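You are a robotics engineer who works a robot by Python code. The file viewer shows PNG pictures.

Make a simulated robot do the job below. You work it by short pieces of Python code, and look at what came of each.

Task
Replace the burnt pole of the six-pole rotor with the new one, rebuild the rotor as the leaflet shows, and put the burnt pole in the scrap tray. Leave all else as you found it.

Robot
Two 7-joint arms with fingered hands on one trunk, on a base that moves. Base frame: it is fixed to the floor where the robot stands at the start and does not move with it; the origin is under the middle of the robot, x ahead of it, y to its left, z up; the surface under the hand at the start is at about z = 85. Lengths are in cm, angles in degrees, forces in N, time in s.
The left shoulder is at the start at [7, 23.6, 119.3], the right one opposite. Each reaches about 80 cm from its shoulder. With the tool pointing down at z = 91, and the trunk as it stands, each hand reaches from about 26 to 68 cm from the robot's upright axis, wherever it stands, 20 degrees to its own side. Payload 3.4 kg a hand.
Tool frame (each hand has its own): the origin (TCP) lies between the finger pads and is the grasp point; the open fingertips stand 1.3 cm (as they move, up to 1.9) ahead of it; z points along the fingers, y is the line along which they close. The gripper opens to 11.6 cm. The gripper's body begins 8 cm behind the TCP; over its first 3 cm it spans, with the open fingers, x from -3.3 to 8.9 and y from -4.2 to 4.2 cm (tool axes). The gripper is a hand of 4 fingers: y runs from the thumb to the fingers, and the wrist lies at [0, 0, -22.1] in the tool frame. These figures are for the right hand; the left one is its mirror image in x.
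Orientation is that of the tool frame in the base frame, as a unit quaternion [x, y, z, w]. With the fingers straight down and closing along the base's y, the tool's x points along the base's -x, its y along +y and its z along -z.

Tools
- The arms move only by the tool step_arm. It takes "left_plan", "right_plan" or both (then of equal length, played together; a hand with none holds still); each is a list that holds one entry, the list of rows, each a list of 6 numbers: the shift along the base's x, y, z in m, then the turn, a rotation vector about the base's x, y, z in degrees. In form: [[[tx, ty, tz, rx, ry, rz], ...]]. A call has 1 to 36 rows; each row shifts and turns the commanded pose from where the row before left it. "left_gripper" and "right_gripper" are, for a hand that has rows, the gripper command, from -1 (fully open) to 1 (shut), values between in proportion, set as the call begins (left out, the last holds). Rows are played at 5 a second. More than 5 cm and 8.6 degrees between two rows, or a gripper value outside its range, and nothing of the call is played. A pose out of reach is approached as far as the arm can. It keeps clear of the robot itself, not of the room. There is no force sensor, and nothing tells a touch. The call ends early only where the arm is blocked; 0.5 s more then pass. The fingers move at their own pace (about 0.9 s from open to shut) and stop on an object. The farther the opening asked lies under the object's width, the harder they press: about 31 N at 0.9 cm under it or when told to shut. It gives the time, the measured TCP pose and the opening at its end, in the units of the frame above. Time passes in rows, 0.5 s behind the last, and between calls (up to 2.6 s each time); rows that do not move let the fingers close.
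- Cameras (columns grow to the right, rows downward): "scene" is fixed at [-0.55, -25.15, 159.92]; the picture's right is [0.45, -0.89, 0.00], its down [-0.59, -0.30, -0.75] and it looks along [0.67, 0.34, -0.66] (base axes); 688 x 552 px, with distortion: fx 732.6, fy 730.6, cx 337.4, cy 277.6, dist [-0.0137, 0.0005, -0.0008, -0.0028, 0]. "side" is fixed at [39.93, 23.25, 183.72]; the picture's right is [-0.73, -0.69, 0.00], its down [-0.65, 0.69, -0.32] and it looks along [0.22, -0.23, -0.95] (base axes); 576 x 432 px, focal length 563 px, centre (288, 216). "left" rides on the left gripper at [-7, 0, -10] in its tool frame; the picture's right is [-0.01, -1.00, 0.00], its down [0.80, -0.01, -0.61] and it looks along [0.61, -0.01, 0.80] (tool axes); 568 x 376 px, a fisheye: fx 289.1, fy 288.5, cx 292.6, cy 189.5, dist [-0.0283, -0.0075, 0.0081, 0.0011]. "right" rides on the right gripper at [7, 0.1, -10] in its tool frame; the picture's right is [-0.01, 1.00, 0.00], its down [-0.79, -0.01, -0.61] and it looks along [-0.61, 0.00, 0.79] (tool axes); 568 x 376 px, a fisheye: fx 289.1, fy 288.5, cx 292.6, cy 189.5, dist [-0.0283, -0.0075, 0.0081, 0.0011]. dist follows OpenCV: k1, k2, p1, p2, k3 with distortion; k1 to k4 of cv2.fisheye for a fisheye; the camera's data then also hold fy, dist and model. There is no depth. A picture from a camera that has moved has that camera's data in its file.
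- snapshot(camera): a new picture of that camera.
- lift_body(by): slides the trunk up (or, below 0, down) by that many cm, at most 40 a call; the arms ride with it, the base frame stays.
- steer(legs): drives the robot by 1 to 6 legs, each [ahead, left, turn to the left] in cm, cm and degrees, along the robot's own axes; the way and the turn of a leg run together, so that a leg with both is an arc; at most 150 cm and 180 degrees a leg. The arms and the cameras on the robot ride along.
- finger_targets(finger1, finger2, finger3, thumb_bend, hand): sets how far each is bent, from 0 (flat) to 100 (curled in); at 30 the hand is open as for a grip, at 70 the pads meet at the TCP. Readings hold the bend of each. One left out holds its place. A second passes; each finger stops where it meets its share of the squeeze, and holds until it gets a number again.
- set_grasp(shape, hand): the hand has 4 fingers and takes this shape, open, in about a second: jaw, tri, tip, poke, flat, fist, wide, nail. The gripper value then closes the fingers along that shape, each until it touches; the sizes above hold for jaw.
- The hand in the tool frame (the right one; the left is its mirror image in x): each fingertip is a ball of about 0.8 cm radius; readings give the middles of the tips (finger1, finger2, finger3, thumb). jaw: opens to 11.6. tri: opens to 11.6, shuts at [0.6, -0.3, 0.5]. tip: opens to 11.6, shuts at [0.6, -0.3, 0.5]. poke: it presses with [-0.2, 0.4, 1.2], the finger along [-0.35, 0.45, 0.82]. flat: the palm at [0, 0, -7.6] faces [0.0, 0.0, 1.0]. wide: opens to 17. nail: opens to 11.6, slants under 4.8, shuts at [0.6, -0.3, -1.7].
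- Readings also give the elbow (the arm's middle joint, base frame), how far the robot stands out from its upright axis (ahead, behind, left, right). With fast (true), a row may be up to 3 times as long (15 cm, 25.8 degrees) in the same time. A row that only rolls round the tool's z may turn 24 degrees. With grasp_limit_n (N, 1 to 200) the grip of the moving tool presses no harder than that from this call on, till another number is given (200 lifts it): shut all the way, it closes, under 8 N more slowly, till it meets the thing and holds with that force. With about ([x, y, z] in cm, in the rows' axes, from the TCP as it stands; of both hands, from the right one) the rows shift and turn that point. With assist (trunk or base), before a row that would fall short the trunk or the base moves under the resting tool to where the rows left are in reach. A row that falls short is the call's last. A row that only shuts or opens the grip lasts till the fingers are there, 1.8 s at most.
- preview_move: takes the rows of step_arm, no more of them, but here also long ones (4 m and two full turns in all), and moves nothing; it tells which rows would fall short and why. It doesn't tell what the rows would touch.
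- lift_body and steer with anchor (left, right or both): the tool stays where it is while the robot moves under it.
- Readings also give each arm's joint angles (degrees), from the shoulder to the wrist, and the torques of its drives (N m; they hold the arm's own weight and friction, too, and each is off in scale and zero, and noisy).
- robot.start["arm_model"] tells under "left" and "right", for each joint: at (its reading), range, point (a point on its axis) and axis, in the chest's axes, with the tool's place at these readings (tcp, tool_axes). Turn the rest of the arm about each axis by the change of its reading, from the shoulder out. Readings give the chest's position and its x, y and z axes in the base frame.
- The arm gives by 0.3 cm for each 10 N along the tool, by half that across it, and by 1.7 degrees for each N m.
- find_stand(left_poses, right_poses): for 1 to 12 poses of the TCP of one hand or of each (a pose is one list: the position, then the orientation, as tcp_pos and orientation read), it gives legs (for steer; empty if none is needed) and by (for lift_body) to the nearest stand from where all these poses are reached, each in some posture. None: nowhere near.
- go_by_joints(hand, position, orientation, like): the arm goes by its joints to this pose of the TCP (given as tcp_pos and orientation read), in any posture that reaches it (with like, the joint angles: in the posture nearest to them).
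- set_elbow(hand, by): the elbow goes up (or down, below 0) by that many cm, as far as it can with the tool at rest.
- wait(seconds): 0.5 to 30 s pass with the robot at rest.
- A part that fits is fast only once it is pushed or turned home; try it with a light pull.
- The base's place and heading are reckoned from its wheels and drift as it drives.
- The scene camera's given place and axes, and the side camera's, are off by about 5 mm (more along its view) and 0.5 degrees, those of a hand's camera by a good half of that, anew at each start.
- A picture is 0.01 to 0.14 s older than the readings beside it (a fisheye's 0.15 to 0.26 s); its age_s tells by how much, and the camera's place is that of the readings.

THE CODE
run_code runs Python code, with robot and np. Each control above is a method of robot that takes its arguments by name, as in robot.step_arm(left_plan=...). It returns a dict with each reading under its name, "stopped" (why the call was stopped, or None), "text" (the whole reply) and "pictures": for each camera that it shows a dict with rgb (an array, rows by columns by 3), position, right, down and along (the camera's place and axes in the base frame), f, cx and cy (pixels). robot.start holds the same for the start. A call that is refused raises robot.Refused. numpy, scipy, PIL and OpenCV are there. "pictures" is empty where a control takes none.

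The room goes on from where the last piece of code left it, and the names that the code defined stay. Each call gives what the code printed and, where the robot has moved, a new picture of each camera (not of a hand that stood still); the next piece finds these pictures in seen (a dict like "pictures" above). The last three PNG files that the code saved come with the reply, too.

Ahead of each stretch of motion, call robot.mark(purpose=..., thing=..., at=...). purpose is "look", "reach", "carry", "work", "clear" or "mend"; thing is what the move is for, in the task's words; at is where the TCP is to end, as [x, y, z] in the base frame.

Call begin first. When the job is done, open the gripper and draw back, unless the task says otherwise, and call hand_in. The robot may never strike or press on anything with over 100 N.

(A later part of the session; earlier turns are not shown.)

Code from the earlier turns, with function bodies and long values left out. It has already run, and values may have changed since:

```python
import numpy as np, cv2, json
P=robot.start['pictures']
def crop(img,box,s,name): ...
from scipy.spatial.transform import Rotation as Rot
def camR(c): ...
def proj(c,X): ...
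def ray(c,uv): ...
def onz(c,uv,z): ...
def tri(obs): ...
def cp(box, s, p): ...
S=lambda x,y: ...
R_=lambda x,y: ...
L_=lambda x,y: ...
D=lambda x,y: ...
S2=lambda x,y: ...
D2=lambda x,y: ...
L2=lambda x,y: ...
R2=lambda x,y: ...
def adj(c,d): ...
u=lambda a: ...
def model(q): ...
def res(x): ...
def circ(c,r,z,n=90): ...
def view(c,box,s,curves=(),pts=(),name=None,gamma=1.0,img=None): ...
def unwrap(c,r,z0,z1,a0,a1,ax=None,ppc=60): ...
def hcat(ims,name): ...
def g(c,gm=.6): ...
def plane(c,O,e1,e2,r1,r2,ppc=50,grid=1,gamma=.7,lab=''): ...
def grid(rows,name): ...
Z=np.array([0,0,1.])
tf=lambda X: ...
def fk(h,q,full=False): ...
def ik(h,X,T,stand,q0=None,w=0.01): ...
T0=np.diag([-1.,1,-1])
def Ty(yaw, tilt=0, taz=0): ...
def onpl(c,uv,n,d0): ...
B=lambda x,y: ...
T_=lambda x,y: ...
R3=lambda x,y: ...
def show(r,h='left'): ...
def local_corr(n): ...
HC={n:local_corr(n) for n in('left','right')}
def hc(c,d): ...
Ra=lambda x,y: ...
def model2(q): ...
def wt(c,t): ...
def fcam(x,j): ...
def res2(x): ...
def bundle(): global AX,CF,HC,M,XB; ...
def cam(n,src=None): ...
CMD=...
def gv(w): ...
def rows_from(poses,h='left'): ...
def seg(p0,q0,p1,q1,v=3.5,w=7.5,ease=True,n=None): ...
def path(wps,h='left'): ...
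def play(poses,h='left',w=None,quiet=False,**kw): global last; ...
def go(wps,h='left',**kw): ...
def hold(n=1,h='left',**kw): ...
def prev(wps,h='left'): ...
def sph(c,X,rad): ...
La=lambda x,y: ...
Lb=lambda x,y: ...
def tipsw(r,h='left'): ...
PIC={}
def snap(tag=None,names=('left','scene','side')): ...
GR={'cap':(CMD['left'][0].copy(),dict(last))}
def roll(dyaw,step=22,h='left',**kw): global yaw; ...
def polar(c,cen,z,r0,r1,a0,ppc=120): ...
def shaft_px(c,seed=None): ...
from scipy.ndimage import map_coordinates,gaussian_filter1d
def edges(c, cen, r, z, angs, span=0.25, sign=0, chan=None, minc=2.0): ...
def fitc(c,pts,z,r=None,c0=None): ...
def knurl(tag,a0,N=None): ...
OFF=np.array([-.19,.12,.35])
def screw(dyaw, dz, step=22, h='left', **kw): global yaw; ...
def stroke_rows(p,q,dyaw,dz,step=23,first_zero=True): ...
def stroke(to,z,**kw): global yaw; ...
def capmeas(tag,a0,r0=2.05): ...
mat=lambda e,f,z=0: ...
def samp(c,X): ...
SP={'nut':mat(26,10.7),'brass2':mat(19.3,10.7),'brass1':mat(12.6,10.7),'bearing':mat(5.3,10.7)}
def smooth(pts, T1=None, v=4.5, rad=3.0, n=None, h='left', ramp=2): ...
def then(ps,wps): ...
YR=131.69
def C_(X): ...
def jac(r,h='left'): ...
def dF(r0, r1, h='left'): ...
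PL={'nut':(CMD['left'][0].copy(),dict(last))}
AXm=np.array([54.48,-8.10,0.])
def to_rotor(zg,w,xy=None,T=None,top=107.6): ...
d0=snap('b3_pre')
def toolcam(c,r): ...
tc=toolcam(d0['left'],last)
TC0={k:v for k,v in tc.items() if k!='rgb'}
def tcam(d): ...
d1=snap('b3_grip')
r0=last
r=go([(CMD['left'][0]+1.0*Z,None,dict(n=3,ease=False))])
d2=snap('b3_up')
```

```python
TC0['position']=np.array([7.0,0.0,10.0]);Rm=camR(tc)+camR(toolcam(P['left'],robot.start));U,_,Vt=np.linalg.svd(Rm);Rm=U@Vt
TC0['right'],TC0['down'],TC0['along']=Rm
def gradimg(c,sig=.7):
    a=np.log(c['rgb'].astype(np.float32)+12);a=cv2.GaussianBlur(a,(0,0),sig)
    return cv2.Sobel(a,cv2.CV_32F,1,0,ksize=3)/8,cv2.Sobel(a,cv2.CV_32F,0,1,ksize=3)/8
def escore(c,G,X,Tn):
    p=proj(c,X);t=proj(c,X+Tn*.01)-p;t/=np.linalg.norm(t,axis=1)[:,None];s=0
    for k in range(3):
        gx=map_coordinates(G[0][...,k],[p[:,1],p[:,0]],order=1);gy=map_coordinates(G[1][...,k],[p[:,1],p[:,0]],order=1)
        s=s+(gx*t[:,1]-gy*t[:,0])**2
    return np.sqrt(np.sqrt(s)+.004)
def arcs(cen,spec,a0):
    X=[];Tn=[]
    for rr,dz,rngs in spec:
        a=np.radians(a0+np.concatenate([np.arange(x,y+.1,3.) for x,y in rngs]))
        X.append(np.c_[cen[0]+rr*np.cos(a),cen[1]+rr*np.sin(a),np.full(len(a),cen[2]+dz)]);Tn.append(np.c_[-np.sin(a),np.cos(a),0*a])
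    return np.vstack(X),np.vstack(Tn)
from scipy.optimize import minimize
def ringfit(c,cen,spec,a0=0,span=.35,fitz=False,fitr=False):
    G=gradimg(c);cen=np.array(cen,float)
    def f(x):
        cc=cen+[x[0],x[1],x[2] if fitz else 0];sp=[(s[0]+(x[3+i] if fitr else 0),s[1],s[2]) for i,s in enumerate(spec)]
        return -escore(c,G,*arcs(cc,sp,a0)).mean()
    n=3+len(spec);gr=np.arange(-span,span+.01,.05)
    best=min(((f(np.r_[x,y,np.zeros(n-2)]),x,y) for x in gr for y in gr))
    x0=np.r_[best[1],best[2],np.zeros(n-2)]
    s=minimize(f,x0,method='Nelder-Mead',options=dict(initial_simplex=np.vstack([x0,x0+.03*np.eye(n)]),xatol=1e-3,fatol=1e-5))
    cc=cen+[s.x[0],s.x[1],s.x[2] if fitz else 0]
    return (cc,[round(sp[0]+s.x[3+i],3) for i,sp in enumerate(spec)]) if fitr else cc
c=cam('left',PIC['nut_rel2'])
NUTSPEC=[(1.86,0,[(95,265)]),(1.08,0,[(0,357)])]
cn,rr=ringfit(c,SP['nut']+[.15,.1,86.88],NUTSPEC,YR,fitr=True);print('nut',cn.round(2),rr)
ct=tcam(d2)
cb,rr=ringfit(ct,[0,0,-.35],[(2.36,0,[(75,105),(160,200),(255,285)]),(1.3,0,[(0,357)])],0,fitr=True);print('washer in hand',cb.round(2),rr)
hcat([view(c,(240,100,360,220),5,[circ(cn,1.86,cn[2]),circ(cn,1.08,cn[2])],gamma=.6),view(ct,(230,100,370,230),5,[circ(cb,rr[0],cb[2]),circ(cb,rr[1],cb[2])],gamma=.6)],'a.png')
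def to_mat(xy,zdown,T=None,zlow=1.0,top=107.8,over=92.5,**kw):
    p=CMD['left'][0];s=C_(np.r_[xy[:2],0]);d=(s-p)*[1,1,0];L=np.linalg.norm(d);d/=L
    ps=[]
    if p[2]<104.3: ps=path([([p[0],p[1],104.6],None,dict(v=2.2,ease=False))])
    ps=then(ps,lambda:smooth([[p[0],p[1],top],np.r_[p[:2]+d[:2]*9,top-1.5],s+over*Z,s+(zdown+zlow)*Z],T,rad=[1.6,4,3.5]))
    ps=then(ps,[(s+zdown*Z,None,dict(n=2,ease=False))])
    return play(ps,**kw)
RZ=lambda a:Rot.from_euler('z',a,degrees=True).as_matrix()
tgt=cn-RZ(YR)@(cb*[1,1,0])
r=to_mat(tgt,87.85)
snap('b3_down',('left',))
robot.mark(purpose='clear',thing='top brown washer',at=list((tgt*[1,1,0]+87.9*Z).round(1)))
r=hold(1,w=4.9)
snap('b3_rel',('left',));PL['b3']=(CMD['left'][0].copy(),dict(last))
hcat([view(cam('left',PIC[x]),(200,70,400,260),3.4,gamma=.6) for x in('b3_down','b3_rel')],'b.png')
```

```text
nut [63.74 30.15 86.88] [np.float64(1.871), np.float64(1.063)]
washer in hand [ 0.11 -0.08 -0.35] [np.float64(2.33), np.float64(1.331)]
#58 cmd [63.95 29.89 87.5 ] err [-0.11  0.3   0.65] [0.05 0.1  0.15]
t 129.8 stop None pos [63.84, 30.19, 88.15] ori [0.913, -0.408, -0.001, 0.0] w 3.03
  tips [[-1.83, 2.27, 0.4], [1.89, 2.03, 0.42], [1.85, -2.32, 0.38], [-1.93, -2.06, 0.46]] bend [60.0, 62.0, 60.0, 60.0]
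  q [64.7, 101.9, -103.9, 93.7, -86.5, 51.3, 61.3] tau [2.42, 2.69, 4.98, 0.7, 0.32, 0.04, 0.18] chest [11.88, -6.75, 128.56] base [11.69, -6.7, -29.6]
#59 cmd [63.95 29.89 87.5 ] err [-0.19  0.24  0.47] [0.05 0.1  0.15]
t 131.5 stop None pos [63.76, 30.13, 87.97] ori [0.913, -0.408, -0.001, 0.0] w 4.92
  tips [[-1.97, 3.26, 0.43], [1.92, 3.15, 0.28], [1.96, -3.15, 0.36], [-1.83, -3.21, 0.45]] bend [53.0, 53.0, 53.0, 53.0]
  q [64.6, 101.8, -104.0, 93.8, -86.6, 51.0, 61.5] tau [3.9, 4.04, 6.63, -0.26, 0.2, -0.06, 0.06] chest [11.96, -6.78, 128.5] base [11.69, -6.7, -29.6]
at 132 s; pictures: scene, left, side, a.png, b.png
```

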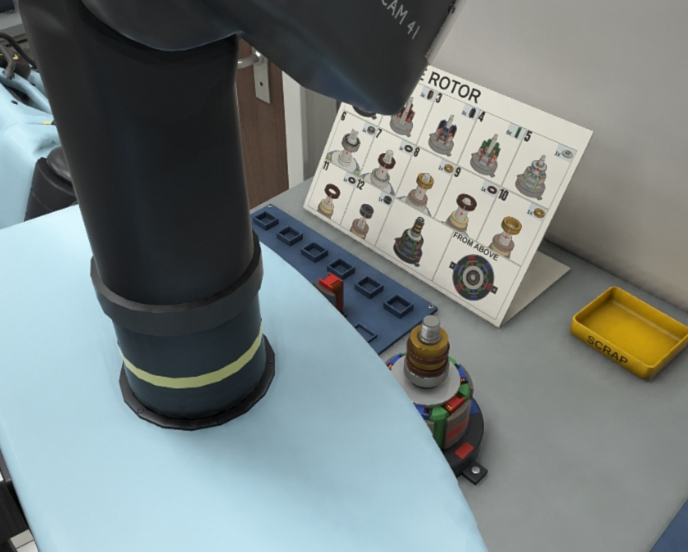

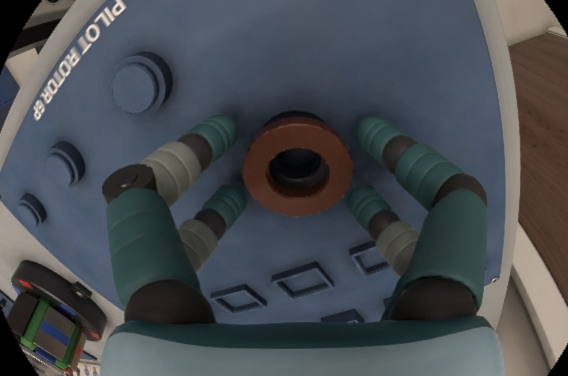

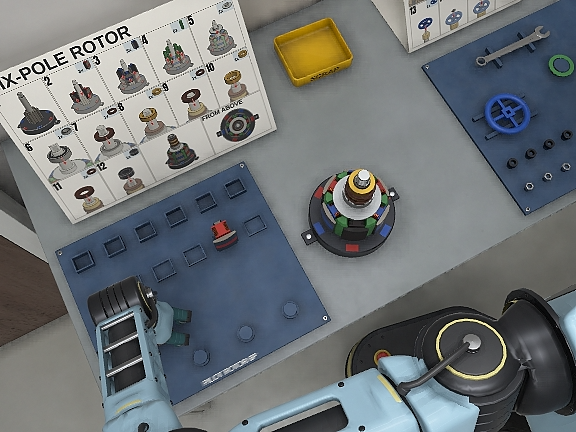

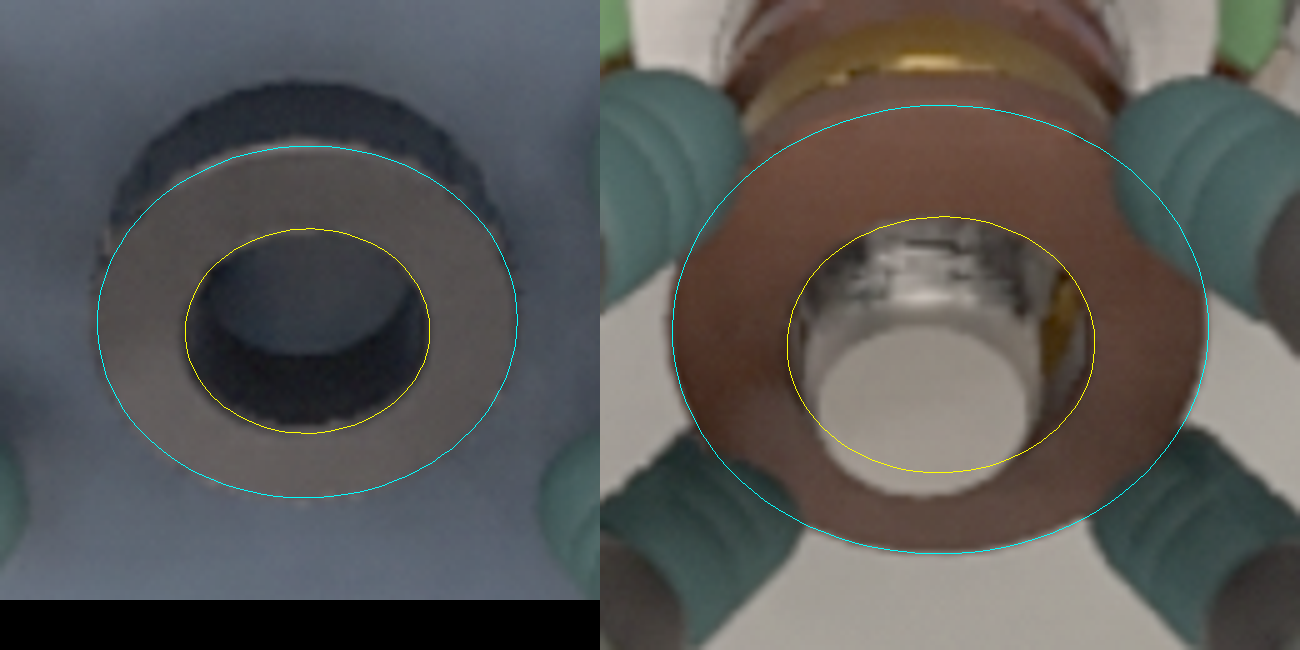

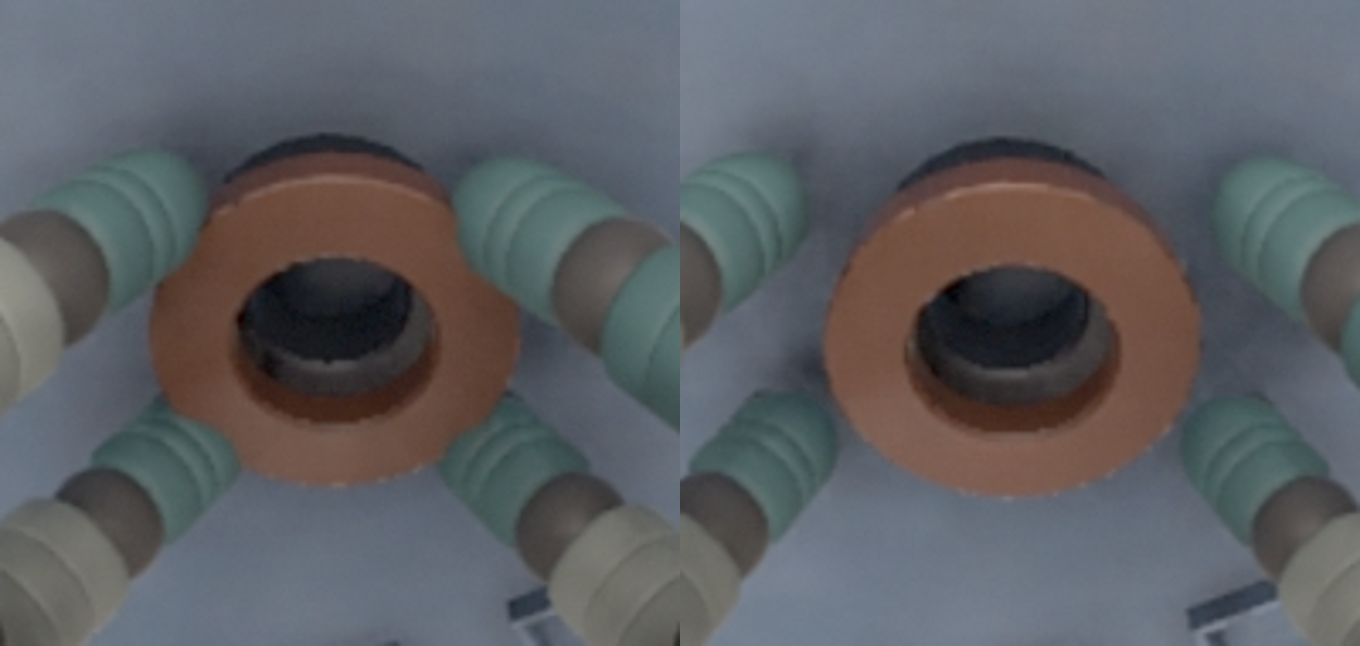

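```python
OFF=np.array([-.17,.15,.36]);AXm=np.array([54.45,-8.12,0])
def pick_rotor(name,zg,w,force,thing,dest):
    robot.mark(purpose='reach',thing=thing,at=[54.5,-8.1,zg])
    r=to_rotor(zg,w);snap(name+'_pre',('left','scene'))
    r=hold(1,w=0,grasp_limit_n=force)
    d1=snap(name+'_grip',('left','scene'));GR[name]=(CMD['left'][0].copy(),dict(last))
    robot.mark(purpose='carry',thing=thing,at=list(np.round(dest,1)))
    r0=last;r=go([(CMD['left'][0]+1.0*Z,None,dict(n=3,ease=False))]);print('dF',dF(r0,r))
    d2=snap(name+'_up',('left','scene'))
    hcat([view(cam('left',x),(200,80,400,300),3.4,gamma=.6) for x in(d1,d2)],'a.png')
    hcat([view(cam('scene',x),(385,290,485,420),6,gamma=.7) for x in(d1,d2)],'b.png')
pick_rotor('s2',102.7,4.9,10,'upper brass slip ring',SP['brass2']+87.4*Z)
```

```text
#60 cmd [ 54.62  -8.27 102.34] err [-0.1   0.05  0.33] [0.05 0.1  0.15]
t 135.9 stop None pos [54.52, -8.22, 102.67] ori [0.913, -0.408, -0.001, 0.0] w 4.92
  tips [[-1.97, 3.26, 0.43], [1.92, 3.15, 0.28], [1.96, -3.15, 0.36], [-1.83, -3.21, 0.45]] bend [53.0, 53.0, 53.0, 53.0]
  q [78.4, 61.5, -84.2, 126.8, -97.0, 89.8, 136.4] tau [11.63, 0.93, 6.97, 2.05, 0.3, 0.08, 0.01] chest [11.9, -6.97, 128.23] base [11.69, -6.7, -29.6]
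#61 cmd [ 54.62  -8.27 102.34] err [-0.08  0.05  0.29] [0.05 0.1  0.15]
t 137.5 stop None pos [54.54, -8.22, 102.63] ori [0.913, -0.408, -0.001, 0.0] w 2.61
  tips [[-1.86, 2.11, 0.45], [1.8, 1.84, 0.33], [1.91, -1.85, 0.42], [-1.9, -1.92, 0.39]] bend [61.0, 63.0, 63.0, 61.0]
  q [78.4, 61.5, -84.2, 126.8, -97.0, 89.7, 136.4] tau [11.29, 0.77, 7.69, 2.07, 0.38, 0.13, 0.05] chest [11.92, -6.97, 128.23] base [11.69, -6.7, -29.6]
#62 cmd [ 54.62  -8.27 103.34] err [-0.16  0.11  0.41] [0.05 0.1  0.15]
t 138.8 stop None pos [54.46, -8.16, 103.75] ori [0.913, -0.408, -0.001, 0.0] w 2.43
  tips [[-1.88, 1.93, 0.41], [1.89, 1.69, 0.45], [1.87, -1.69, 0.4], [-1.88, -1.83, 0.4]] bend [62.0, 64.0, 64.0, 61.0]
  q [79.4, 61.8, -83.1, 127.2, -95.5, 91.0, 136.5] tau [11.92, -0.19, 7.6, 1.84, 0.37, 0.12, 0.08] chest [11.91, -6.97, 128.23] base [11.69, -6.7, -29.6]
dF [-0.2 -0.4  0.6]
at 139 s; pictures: scene, left, side, a.png, b.png
```

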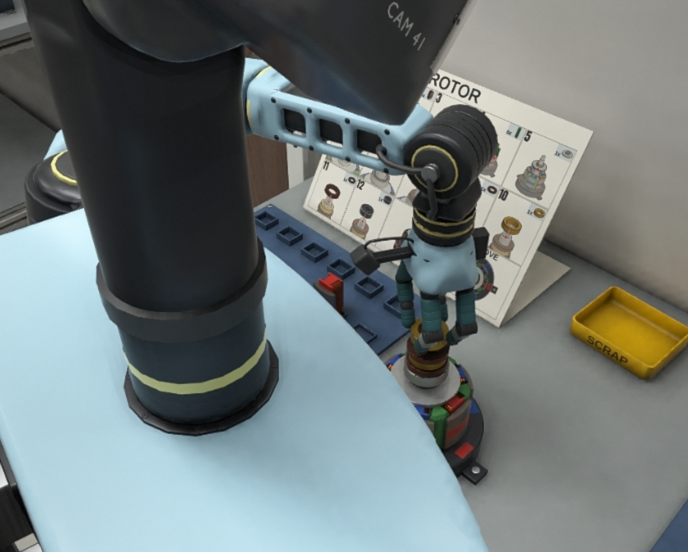

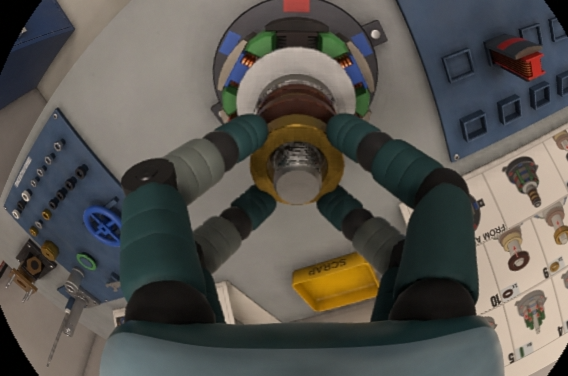

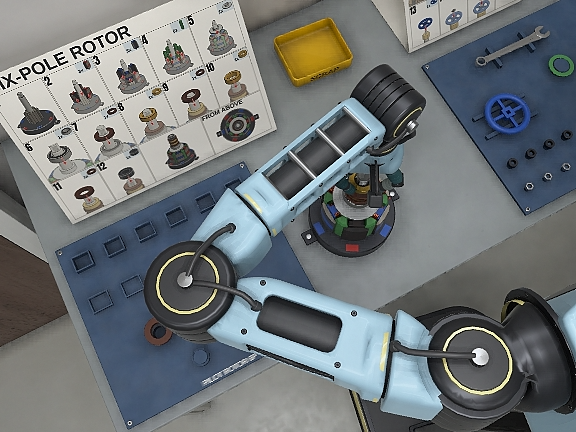

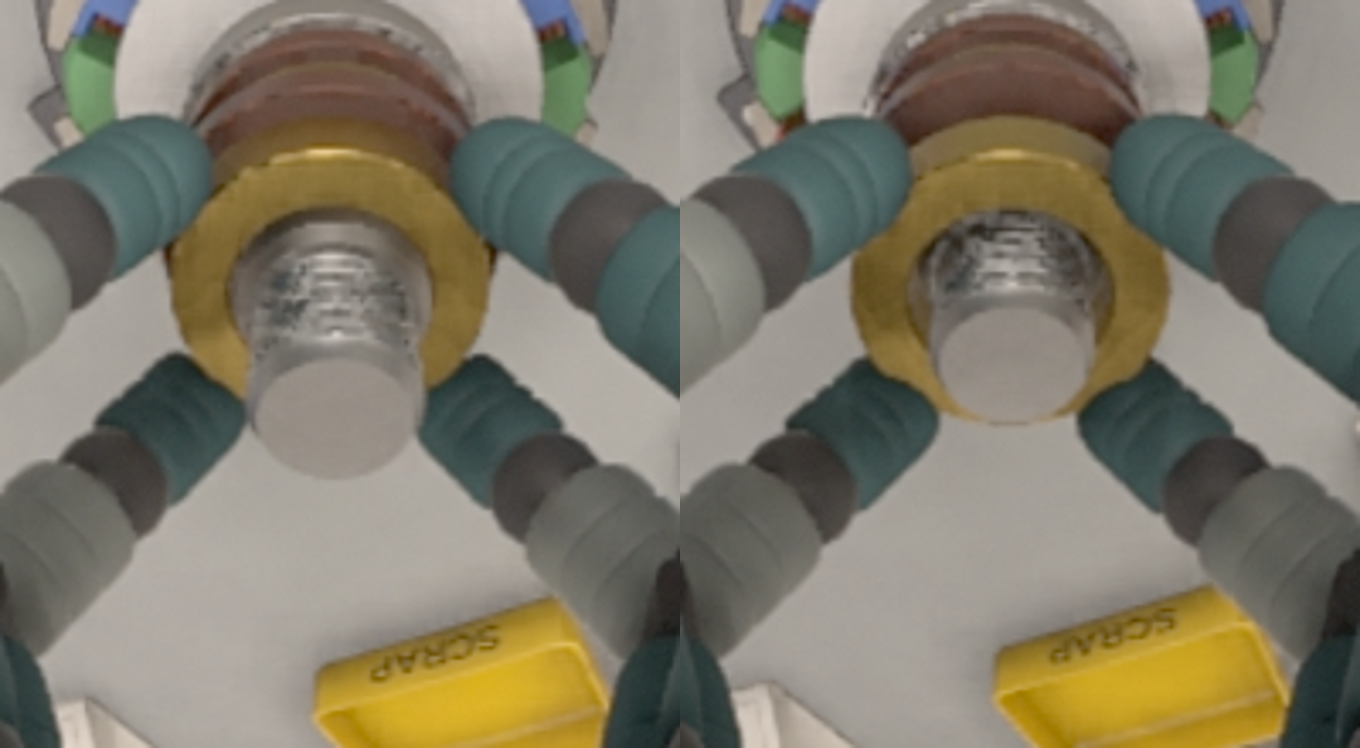

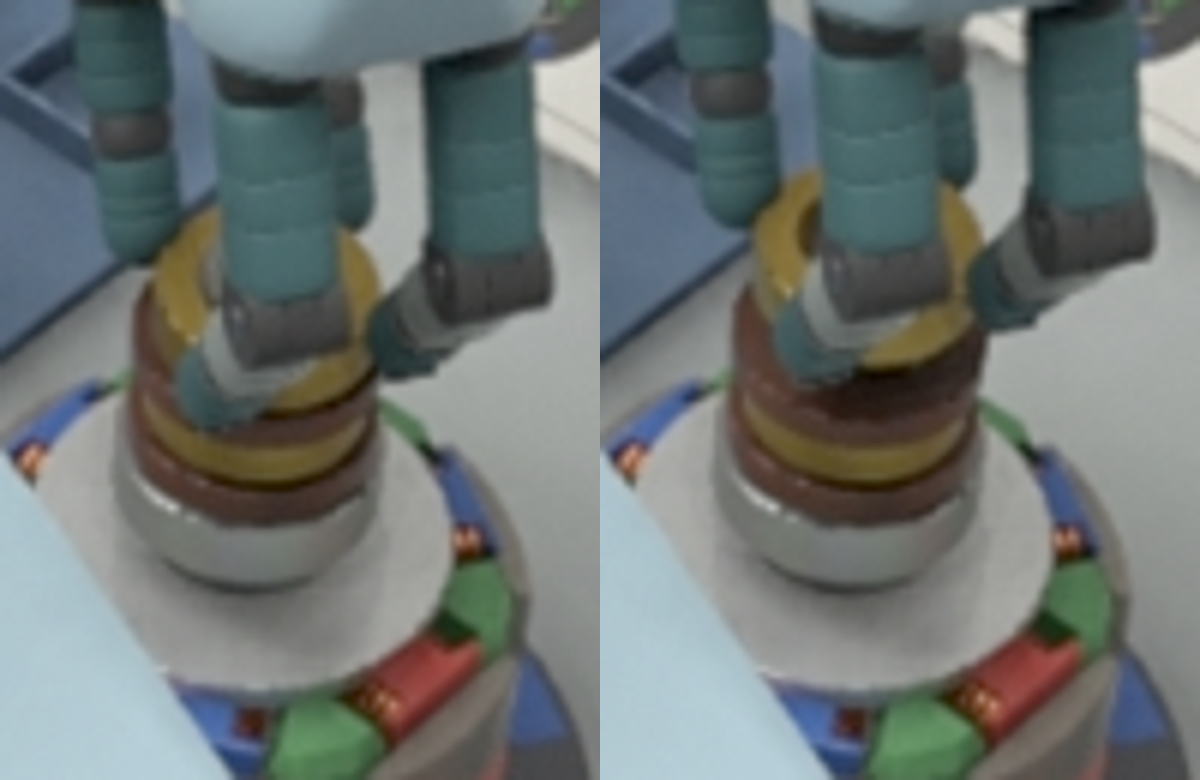

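```python
def place_mat(name,tgt,z,thing,w=4.9,**kw):
    r=to_mat(tgt,z,**kw);snap(name+'_down',('left',))
    robot.mark(purpose='clear',thing=thing,at=list((tgt*[1,1,0]+z*Z).round(1)))
    r0=last;r=hold(1,w=w);print('dF on release',dF(r0,r))
    snap(name+'_rel',('left',));PL[name]=(CMD['left'][0].copy(),dict(last))
    hcat([view(cam('left',PIC[name+x]),(200,70,400,260),3.4,gamma=.6) for x in('_down','_rel')],'c.png')
    return abs(last['left_gripper_width']-w)<.4
ok=place_mat('s2',SP['brass2'],87.42,'upper brass slip ring')
if ok: pick_rotor('b2',101.25,4.9,6,'middle brown washer',SP['brass2']+88*Z)
```

```text
#63 cmd [61.61 23.68 87.06] err [-0.17  0.21  0.41] [0.05 0.1  0.15]
t 143.1 stop None pos [61.44, 23.89, 87.47] ori [0.913, -0.408, -0.001, 0.0] w 2.38
  tips [[-1.87, 1.88, 0.43], [1.89, 1.69, 0.45], [1.87, -1.69, 0.4], [-1.88, -1.83, 0.4]] bend [63.0, 64.0, 64.0, 61.0]
  q [58.6, 101.3, -98.6, 106.0, -95.6, 50.5, 77.6] tau [4.93, 3.51, 6.52, 0.06, 0.5, 0.0, 0.14] chest [11.92, -6.85, 128.2] base [11.69, -6.7, -29.6]
#64 cmd [61.61 23.68 87.06] err [-0.13  0.2   0.4 ] [0.05 0.1  0.15]
t 144.3 stop None pos [61.48, 23.88, 87.46] ori [0.913, -0.408, -0.001, 0.0] w 5.07
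  tips [[-1.98, 3.27, 0.5], [1.91, 3.23, 0.34], [1.82, -3.36, 0.36], [-1.91, -3.29, 0.44]] bend [53.0, 53.0, 53.0, 52.0]
  q [58.6, 101.2, -98.5, 105.9, -95.6, 50.6, 77.6] tau [4.09, 4.02, 6.23, 0.22, 0.31, 0.07, 0.09] chest [11.92, -6.85, 128.2] base [11.69, -6.7, -29.6]
dF on release [-0.   0.9 -1. ]
#65 cmd [ 54.62  -8.27 100.89] err [-0.05  0.03  0.3 ] [0.09 0.21 0.15]
t 147.8 stop None pos [54.57, -8.24, 101.19] ori [0.913, -0.408, -0.002, 0.0] w 5.03
  tips [[-1.98, 3.27, 0.5], [1.91, 3.23, 0.34], [1.82, -3.36, 0.36], [-1.91, -3.29, 0.44]] bend [53.0, 53.0, 53.0, 52.0]
  q [74.8, 61.3, -83.9, 126.5, -100.0, 88.5, 136.3] tau [10.55, 0.72, 7.02, 2.01, 0.28, -0.02, 0.13] chest [11.85, -6.96, 128.73] base [11.69, -6.7, -29.6]
#66 cmd [ 54.62  -8.27 100.89] err [-0.    0.06  0.25] [0.05 0.1  0.15]
t 150.2 stop None pos [54.62, -8.21, 101.14] ori [0.913, -0.408, -0.001, 0.0] w 3.17
  tips [[-1.91, 2.36, 0.46], [1.88, 1.89, 0.36], [1.91, -2.29, 0.43], [-1.91, -2.08, 0.36]] bend [59.0, 63.0, 60.0, 59.0]
  q [74.8, 61.4, -83.9, 126.4, -100.1, 88.4, 136.1] tau [11.16, 1.14, 7.5, 1.25, 0.38, 0.2, 0.13] chest [11.84, -6.97, 128.72] base [11.69, -6.7, -29.6]
#67 cmd [ 54.62  -8.27 101.89] err [-0.1   0.13  0.45] [0.05 0.1  0.15]
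t 151.5 stop None pos [54.52, -8.14, 102.34] ori [0.913, -0.408, -0.001, 0.0] w 3.11
  tips [[-1.91, 2.36, 0.46], [1.83, 1.87, 0.44], [1.91, -2.29, 0.43], [-1.86, -2.16, 0.39]] bend [59.0, 63.0, 59.0, 59.0]
  q [75.7, 61.5, -82.9, 126.8, -98.7, 89.6, 136.3] tau [11.89, 0.09, 7.6, 1.5, 0.5, 0.24, 0.14] chest [11.85, -6.97, 128.72] base [11.69, -6.7, -29.6]
dF [-0.9 -0.1  1.8]
at 151 s; pictures: scene, left, side, c.png, a.png, b.png
```

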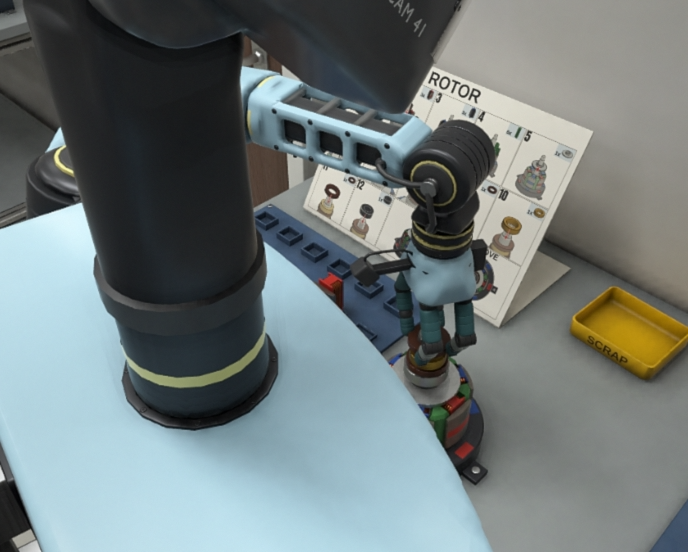

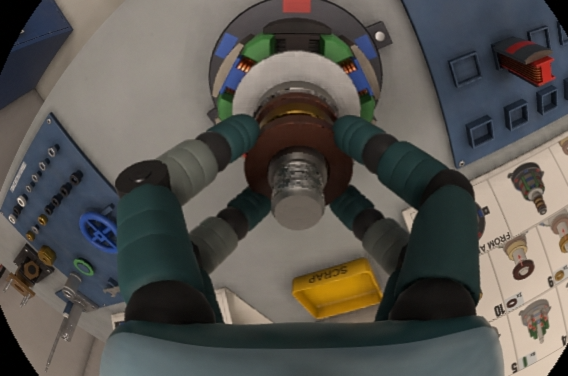

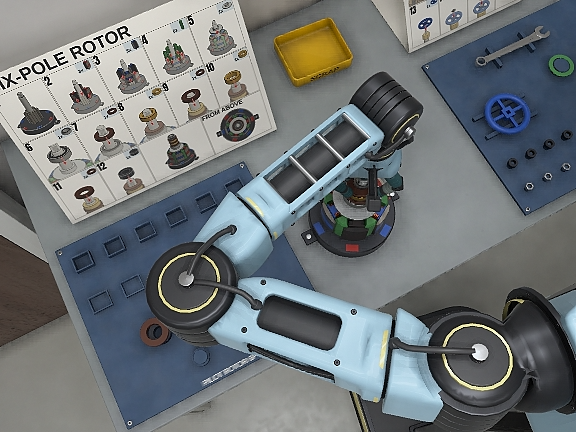

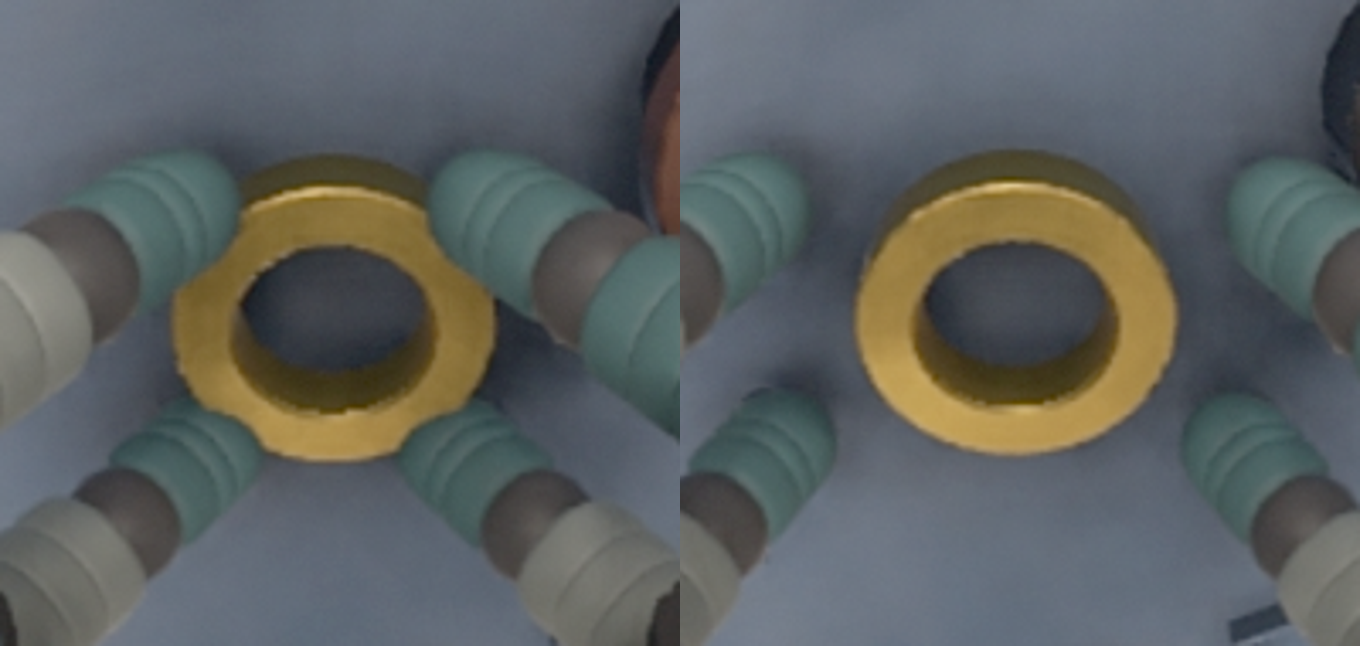

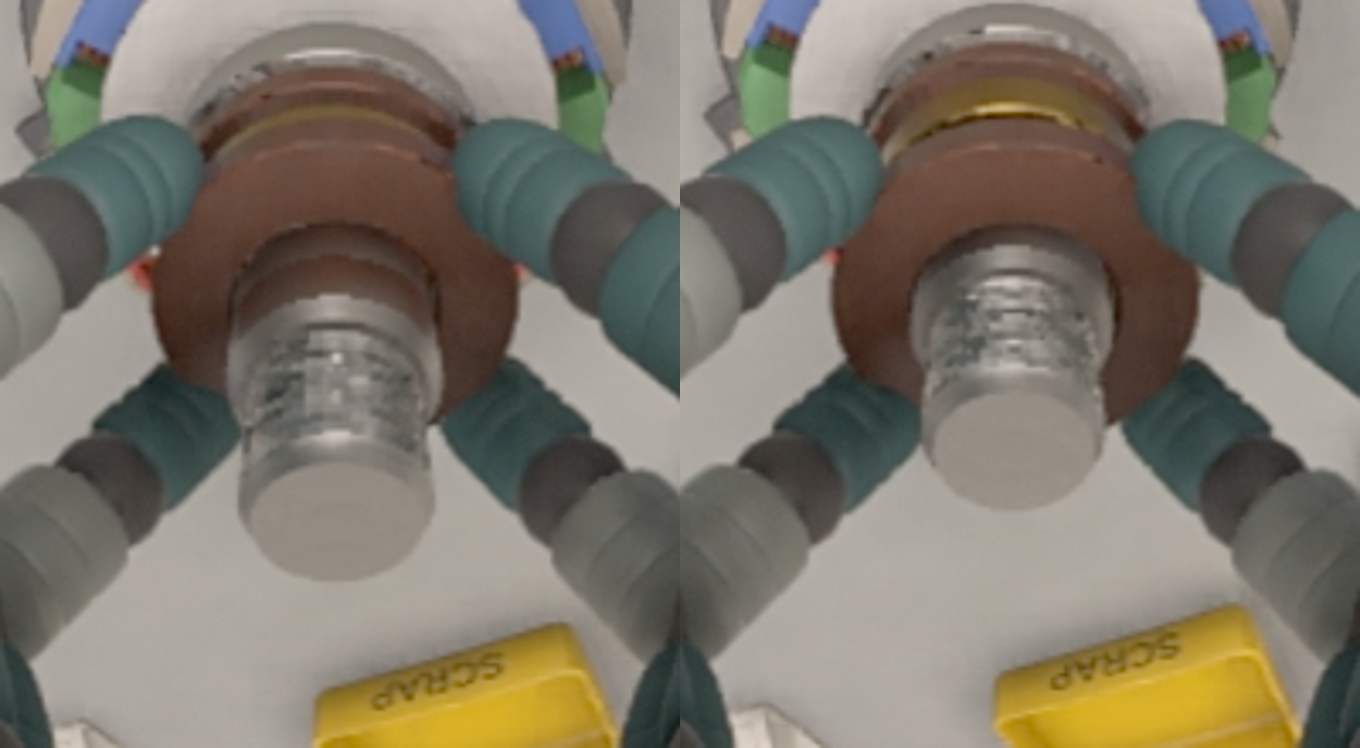

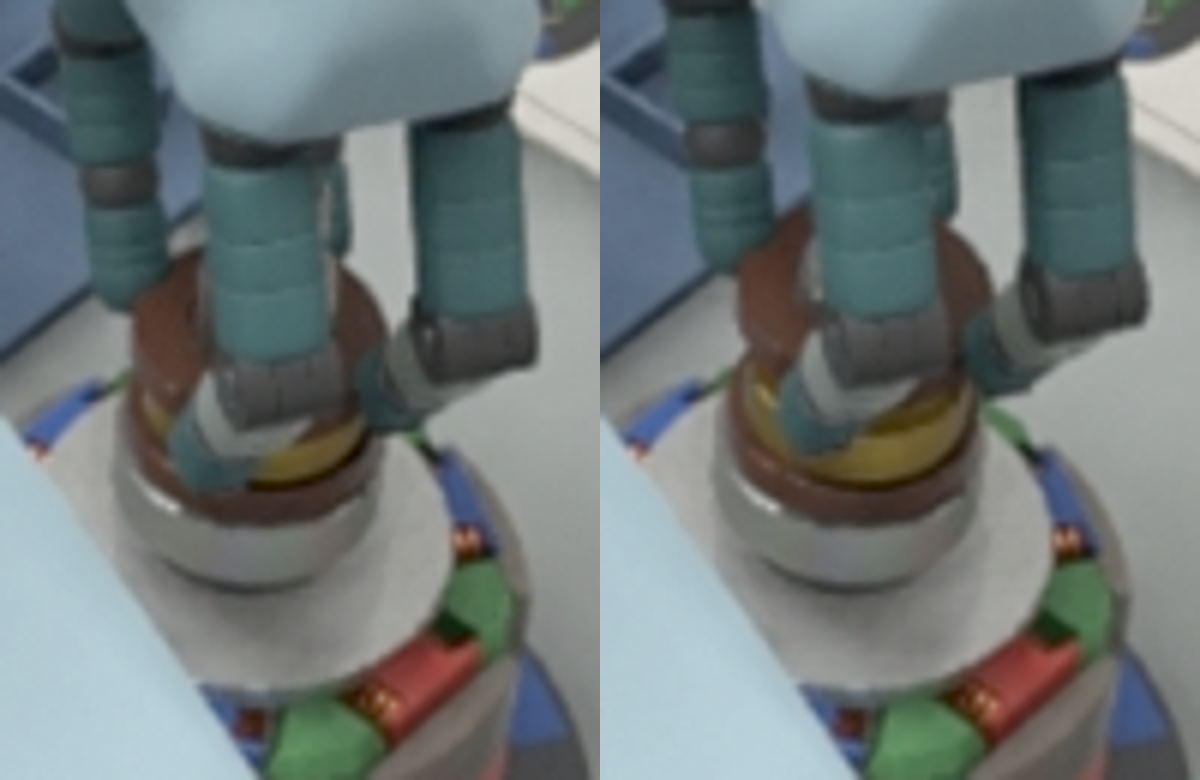

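```python
hcat([view(cam('left',PIC[x]),(330,50,500,220),4,gamma=.6) for x in('s2_down','s2_rel')],'a.png')
c=cam('side');c0=cam('side',PIC['nut_rel2'])
view(c,(135,310,185,355),16,[circ(cn,1.86,86.9),circ(cn,2.33,87.65)],name='b.png',gamma=.7)
```

```text
at 151 s; pictures: a.png, b.png
```

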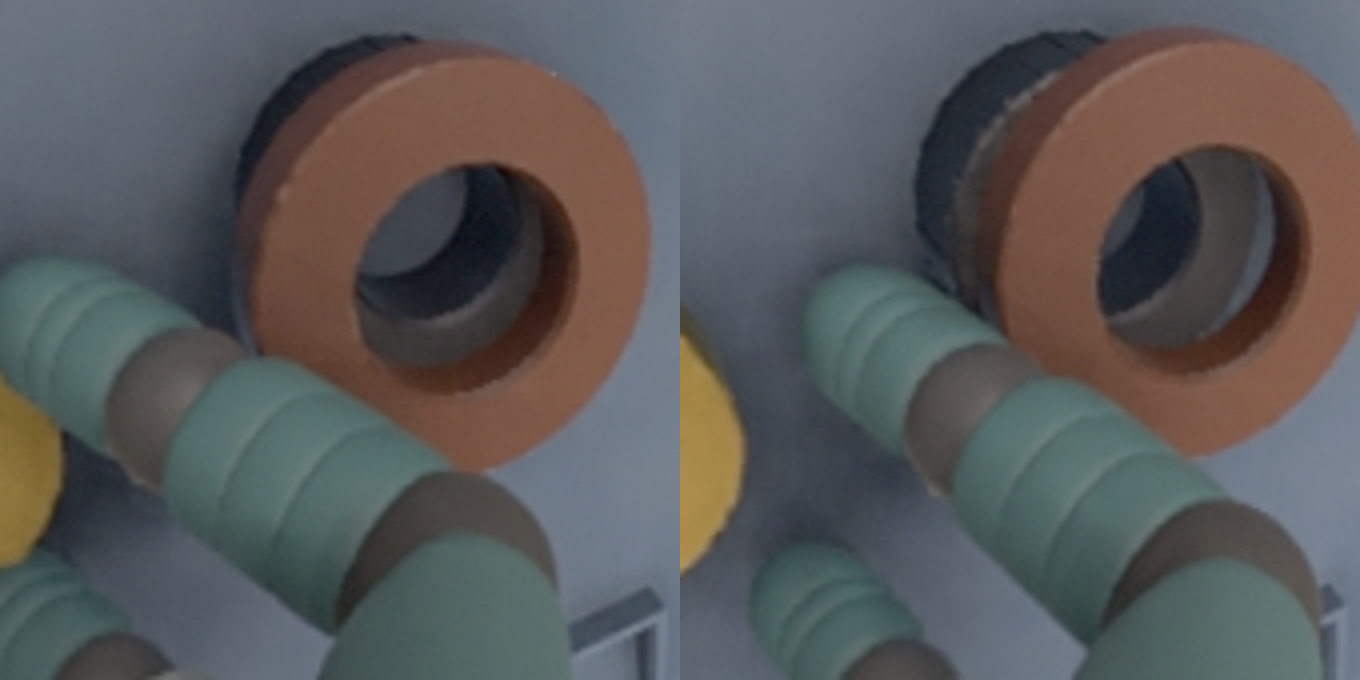

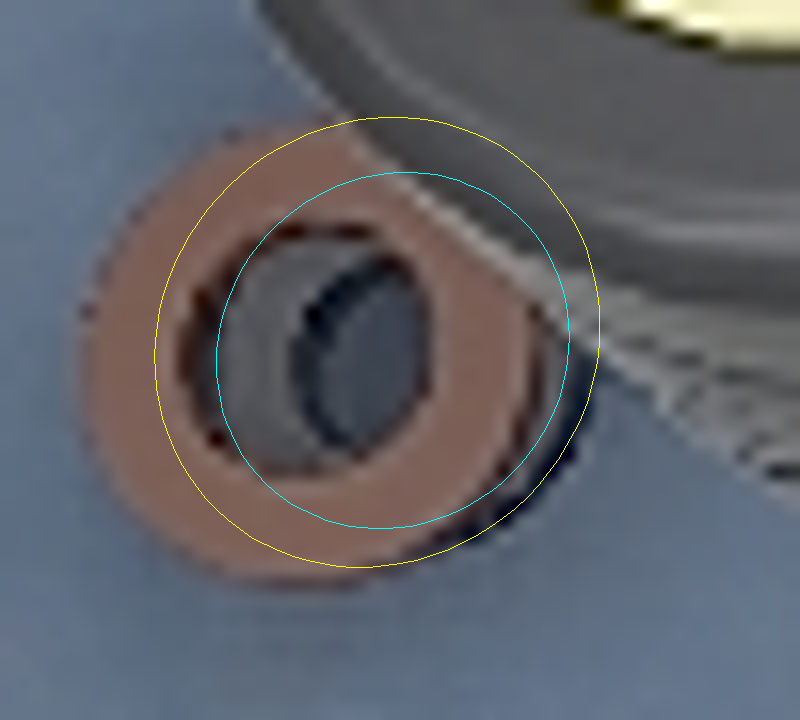

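```python
SP['brass1']=mat(11,10.7);SP['bearing']=mat(2.8,10.7)
BRSPEC=[(2.1,0,[(70,290)]),(1.33,0,[(0,357)])]
c=cam('left',PIC['s2_rel']);cs2,rr=ringfit(c,SP['brass2']+86.82*Z,BRSPEC,YR,fitr=True);print(cs2.round(2),rr)
WSPEC=[(2.33,0,[(75,105),(160,200),(255,285)]),(1.33,0,[(0,357)])]
WH=[(2.33,0,[(75,105),(255,285)]),(1.33,0,[(-80,80)])]
cb=ringfit(tcam(PIC['b2_up']),[0,0,-.3],WH);print(cb.round(2))
ok=place_mat('b2',cs2-RZ(YR)@(cb*[1,1,0]),87.9,'middle brown washer',w=4.5)
if ok: pick_rotor('s1',100.7,4.9,10,'lower brass slip ring',SP['brass1']+87.4*Z)
```

```text
[61.51 24.   86.82] [np.float64(2.066), np.float64(1.297)]
[-0.26 -0.08 -0.3 ]
#68 cmd [61.45 24.   87.54] err [-0.06  0.16  0.24] [-0.06  0.15  0.15]
t 155.2 stop None pos [61.39, 24.16, 87.78] ori [0.913, -0.408, -0.001, 0.001] w 3.12
  tips [[-1.89, 2.3, 0.36], [1.88, 1.8, 0.31], [1.91, -2.29, 0.43], [-1.9, -2.07, 0.28]] bend [60.0, 64.0, 60.0, 59.0]
  q [65.0, 101.7, -104.4, 105.9, -96.5, 51.4, 77.1] tau [4.17, 3.44, 5.74, 1.02, 0.26, 0.1, 0.01] chest [11.95, -6.8, 128.7] base [11.69, -6.7, -29.6]
#69 cmd [61.45 24.   87.54] err [-0.08  0.16  0.24] [0.05 0.1  0.15]
t 156.2 stop None pos [61.37, 24.16, 87.78] ori [0.913, -0.408, -0.001, 0.0] w 4.46
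  tips [[-1.88, 2.99, 0.46], [1.9, 3.0, 0.44], [1.93, -3.03, 0.34], [-1.91, -3.04, 0.39]] bend [55.0, 55.0, 55.0, 54.0]
  q [65.0, 101.7, -104.4, 105.9, -96.5, 51.3, 77.2] tau [4.21, 3.79, 6.32, 0.53, 0.4, 0.19, 0.19] chest [11.93, -6.8, 128.7] base [11.69, -6.7, -29.6]
dF on release [-0.4  0.2  2.3]
#70 cmd [ 54.62  -8.27 100.34] err [-0.16  0.2   0.43] [0.09 0.21 0.15]
t 159.9 stop None pos [54.46, -8.07, 100.77] ori [0.913, -0.408, -0.002, 0.0] w 4.85
  tips [[-1.89, 3.22, 0.48], [1.88, 3.13, 0.4], [1.87, -3.13, 0.41], [-1.87, -3.18, 0.33]] bend [53.0, 53.0, 53.0, 53.0]
  q [74.4, 61.3, -84.7, 126.1, -100.9, 87.6, 136.1] tau [10.95, 0.17, 6.83, 1.73, 0.35, 0.01, 0.04] chest [12.05, -7.0, 128.71] base [11.69, -6.7, -29.6]
#71 cmd [ 54.62  -8.27 100.34] err [-0.19  0.2   0.41] [0.05 0.1  0.15]
t 161.5 stop None pos [54.43, -8.07, 100.75] ori [0.913, -0.408, -0.001, 0.0] w 2.37
  tips [[-1.95, 1.95, 0.45], [1.85, 1.81, 0.36], [1.9, -1.82, 0.38], [-1.9, -1.92, 0.4]] bend [63.0, 63.0, 62.0, 62.0]
  q [74.4, 61.3, -84.7, 126.1, -100.9, 87.6, 136.1] tau [12.27, 0.11, 7.68, 0.97, 0.23, 0.12, 0.09] chest [12.04, -7.01, 128.71] base [11.69, -6.7, -29.6]
#72 cmd [ 54.62  -8.27 101.34] err [-0.2   0.18  0.34] [0.09 0.21 0.15]
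t 162.6 stop None pos [54.42, -8.09, 101.68] ori [0.913, -0.408, -0.002, 0.0] w 2.35
  tips [[-1.95, 1.95, 0.45], [1.85, 1.81, 0.36], [1.9, -1.82, 0.38], [-1.9, -1.92, 0.4]] bend [63.0, 63.0, 62.0, 62.0]
  q [75.3, 61.3, -83.8, 126.4, -99.6, 88.8, 136.2] tau [13.33, 0.61, 8.39, 1.56, 0.18, -0.01, 0.1] chest [12.04, -6.99, 128.71] base [11.69, -6.7, -29.6]
dF [ 0.2 -0.3  2.7]
at 163 s; pictures: scene, left, side, c.png, a.png, b.png
```

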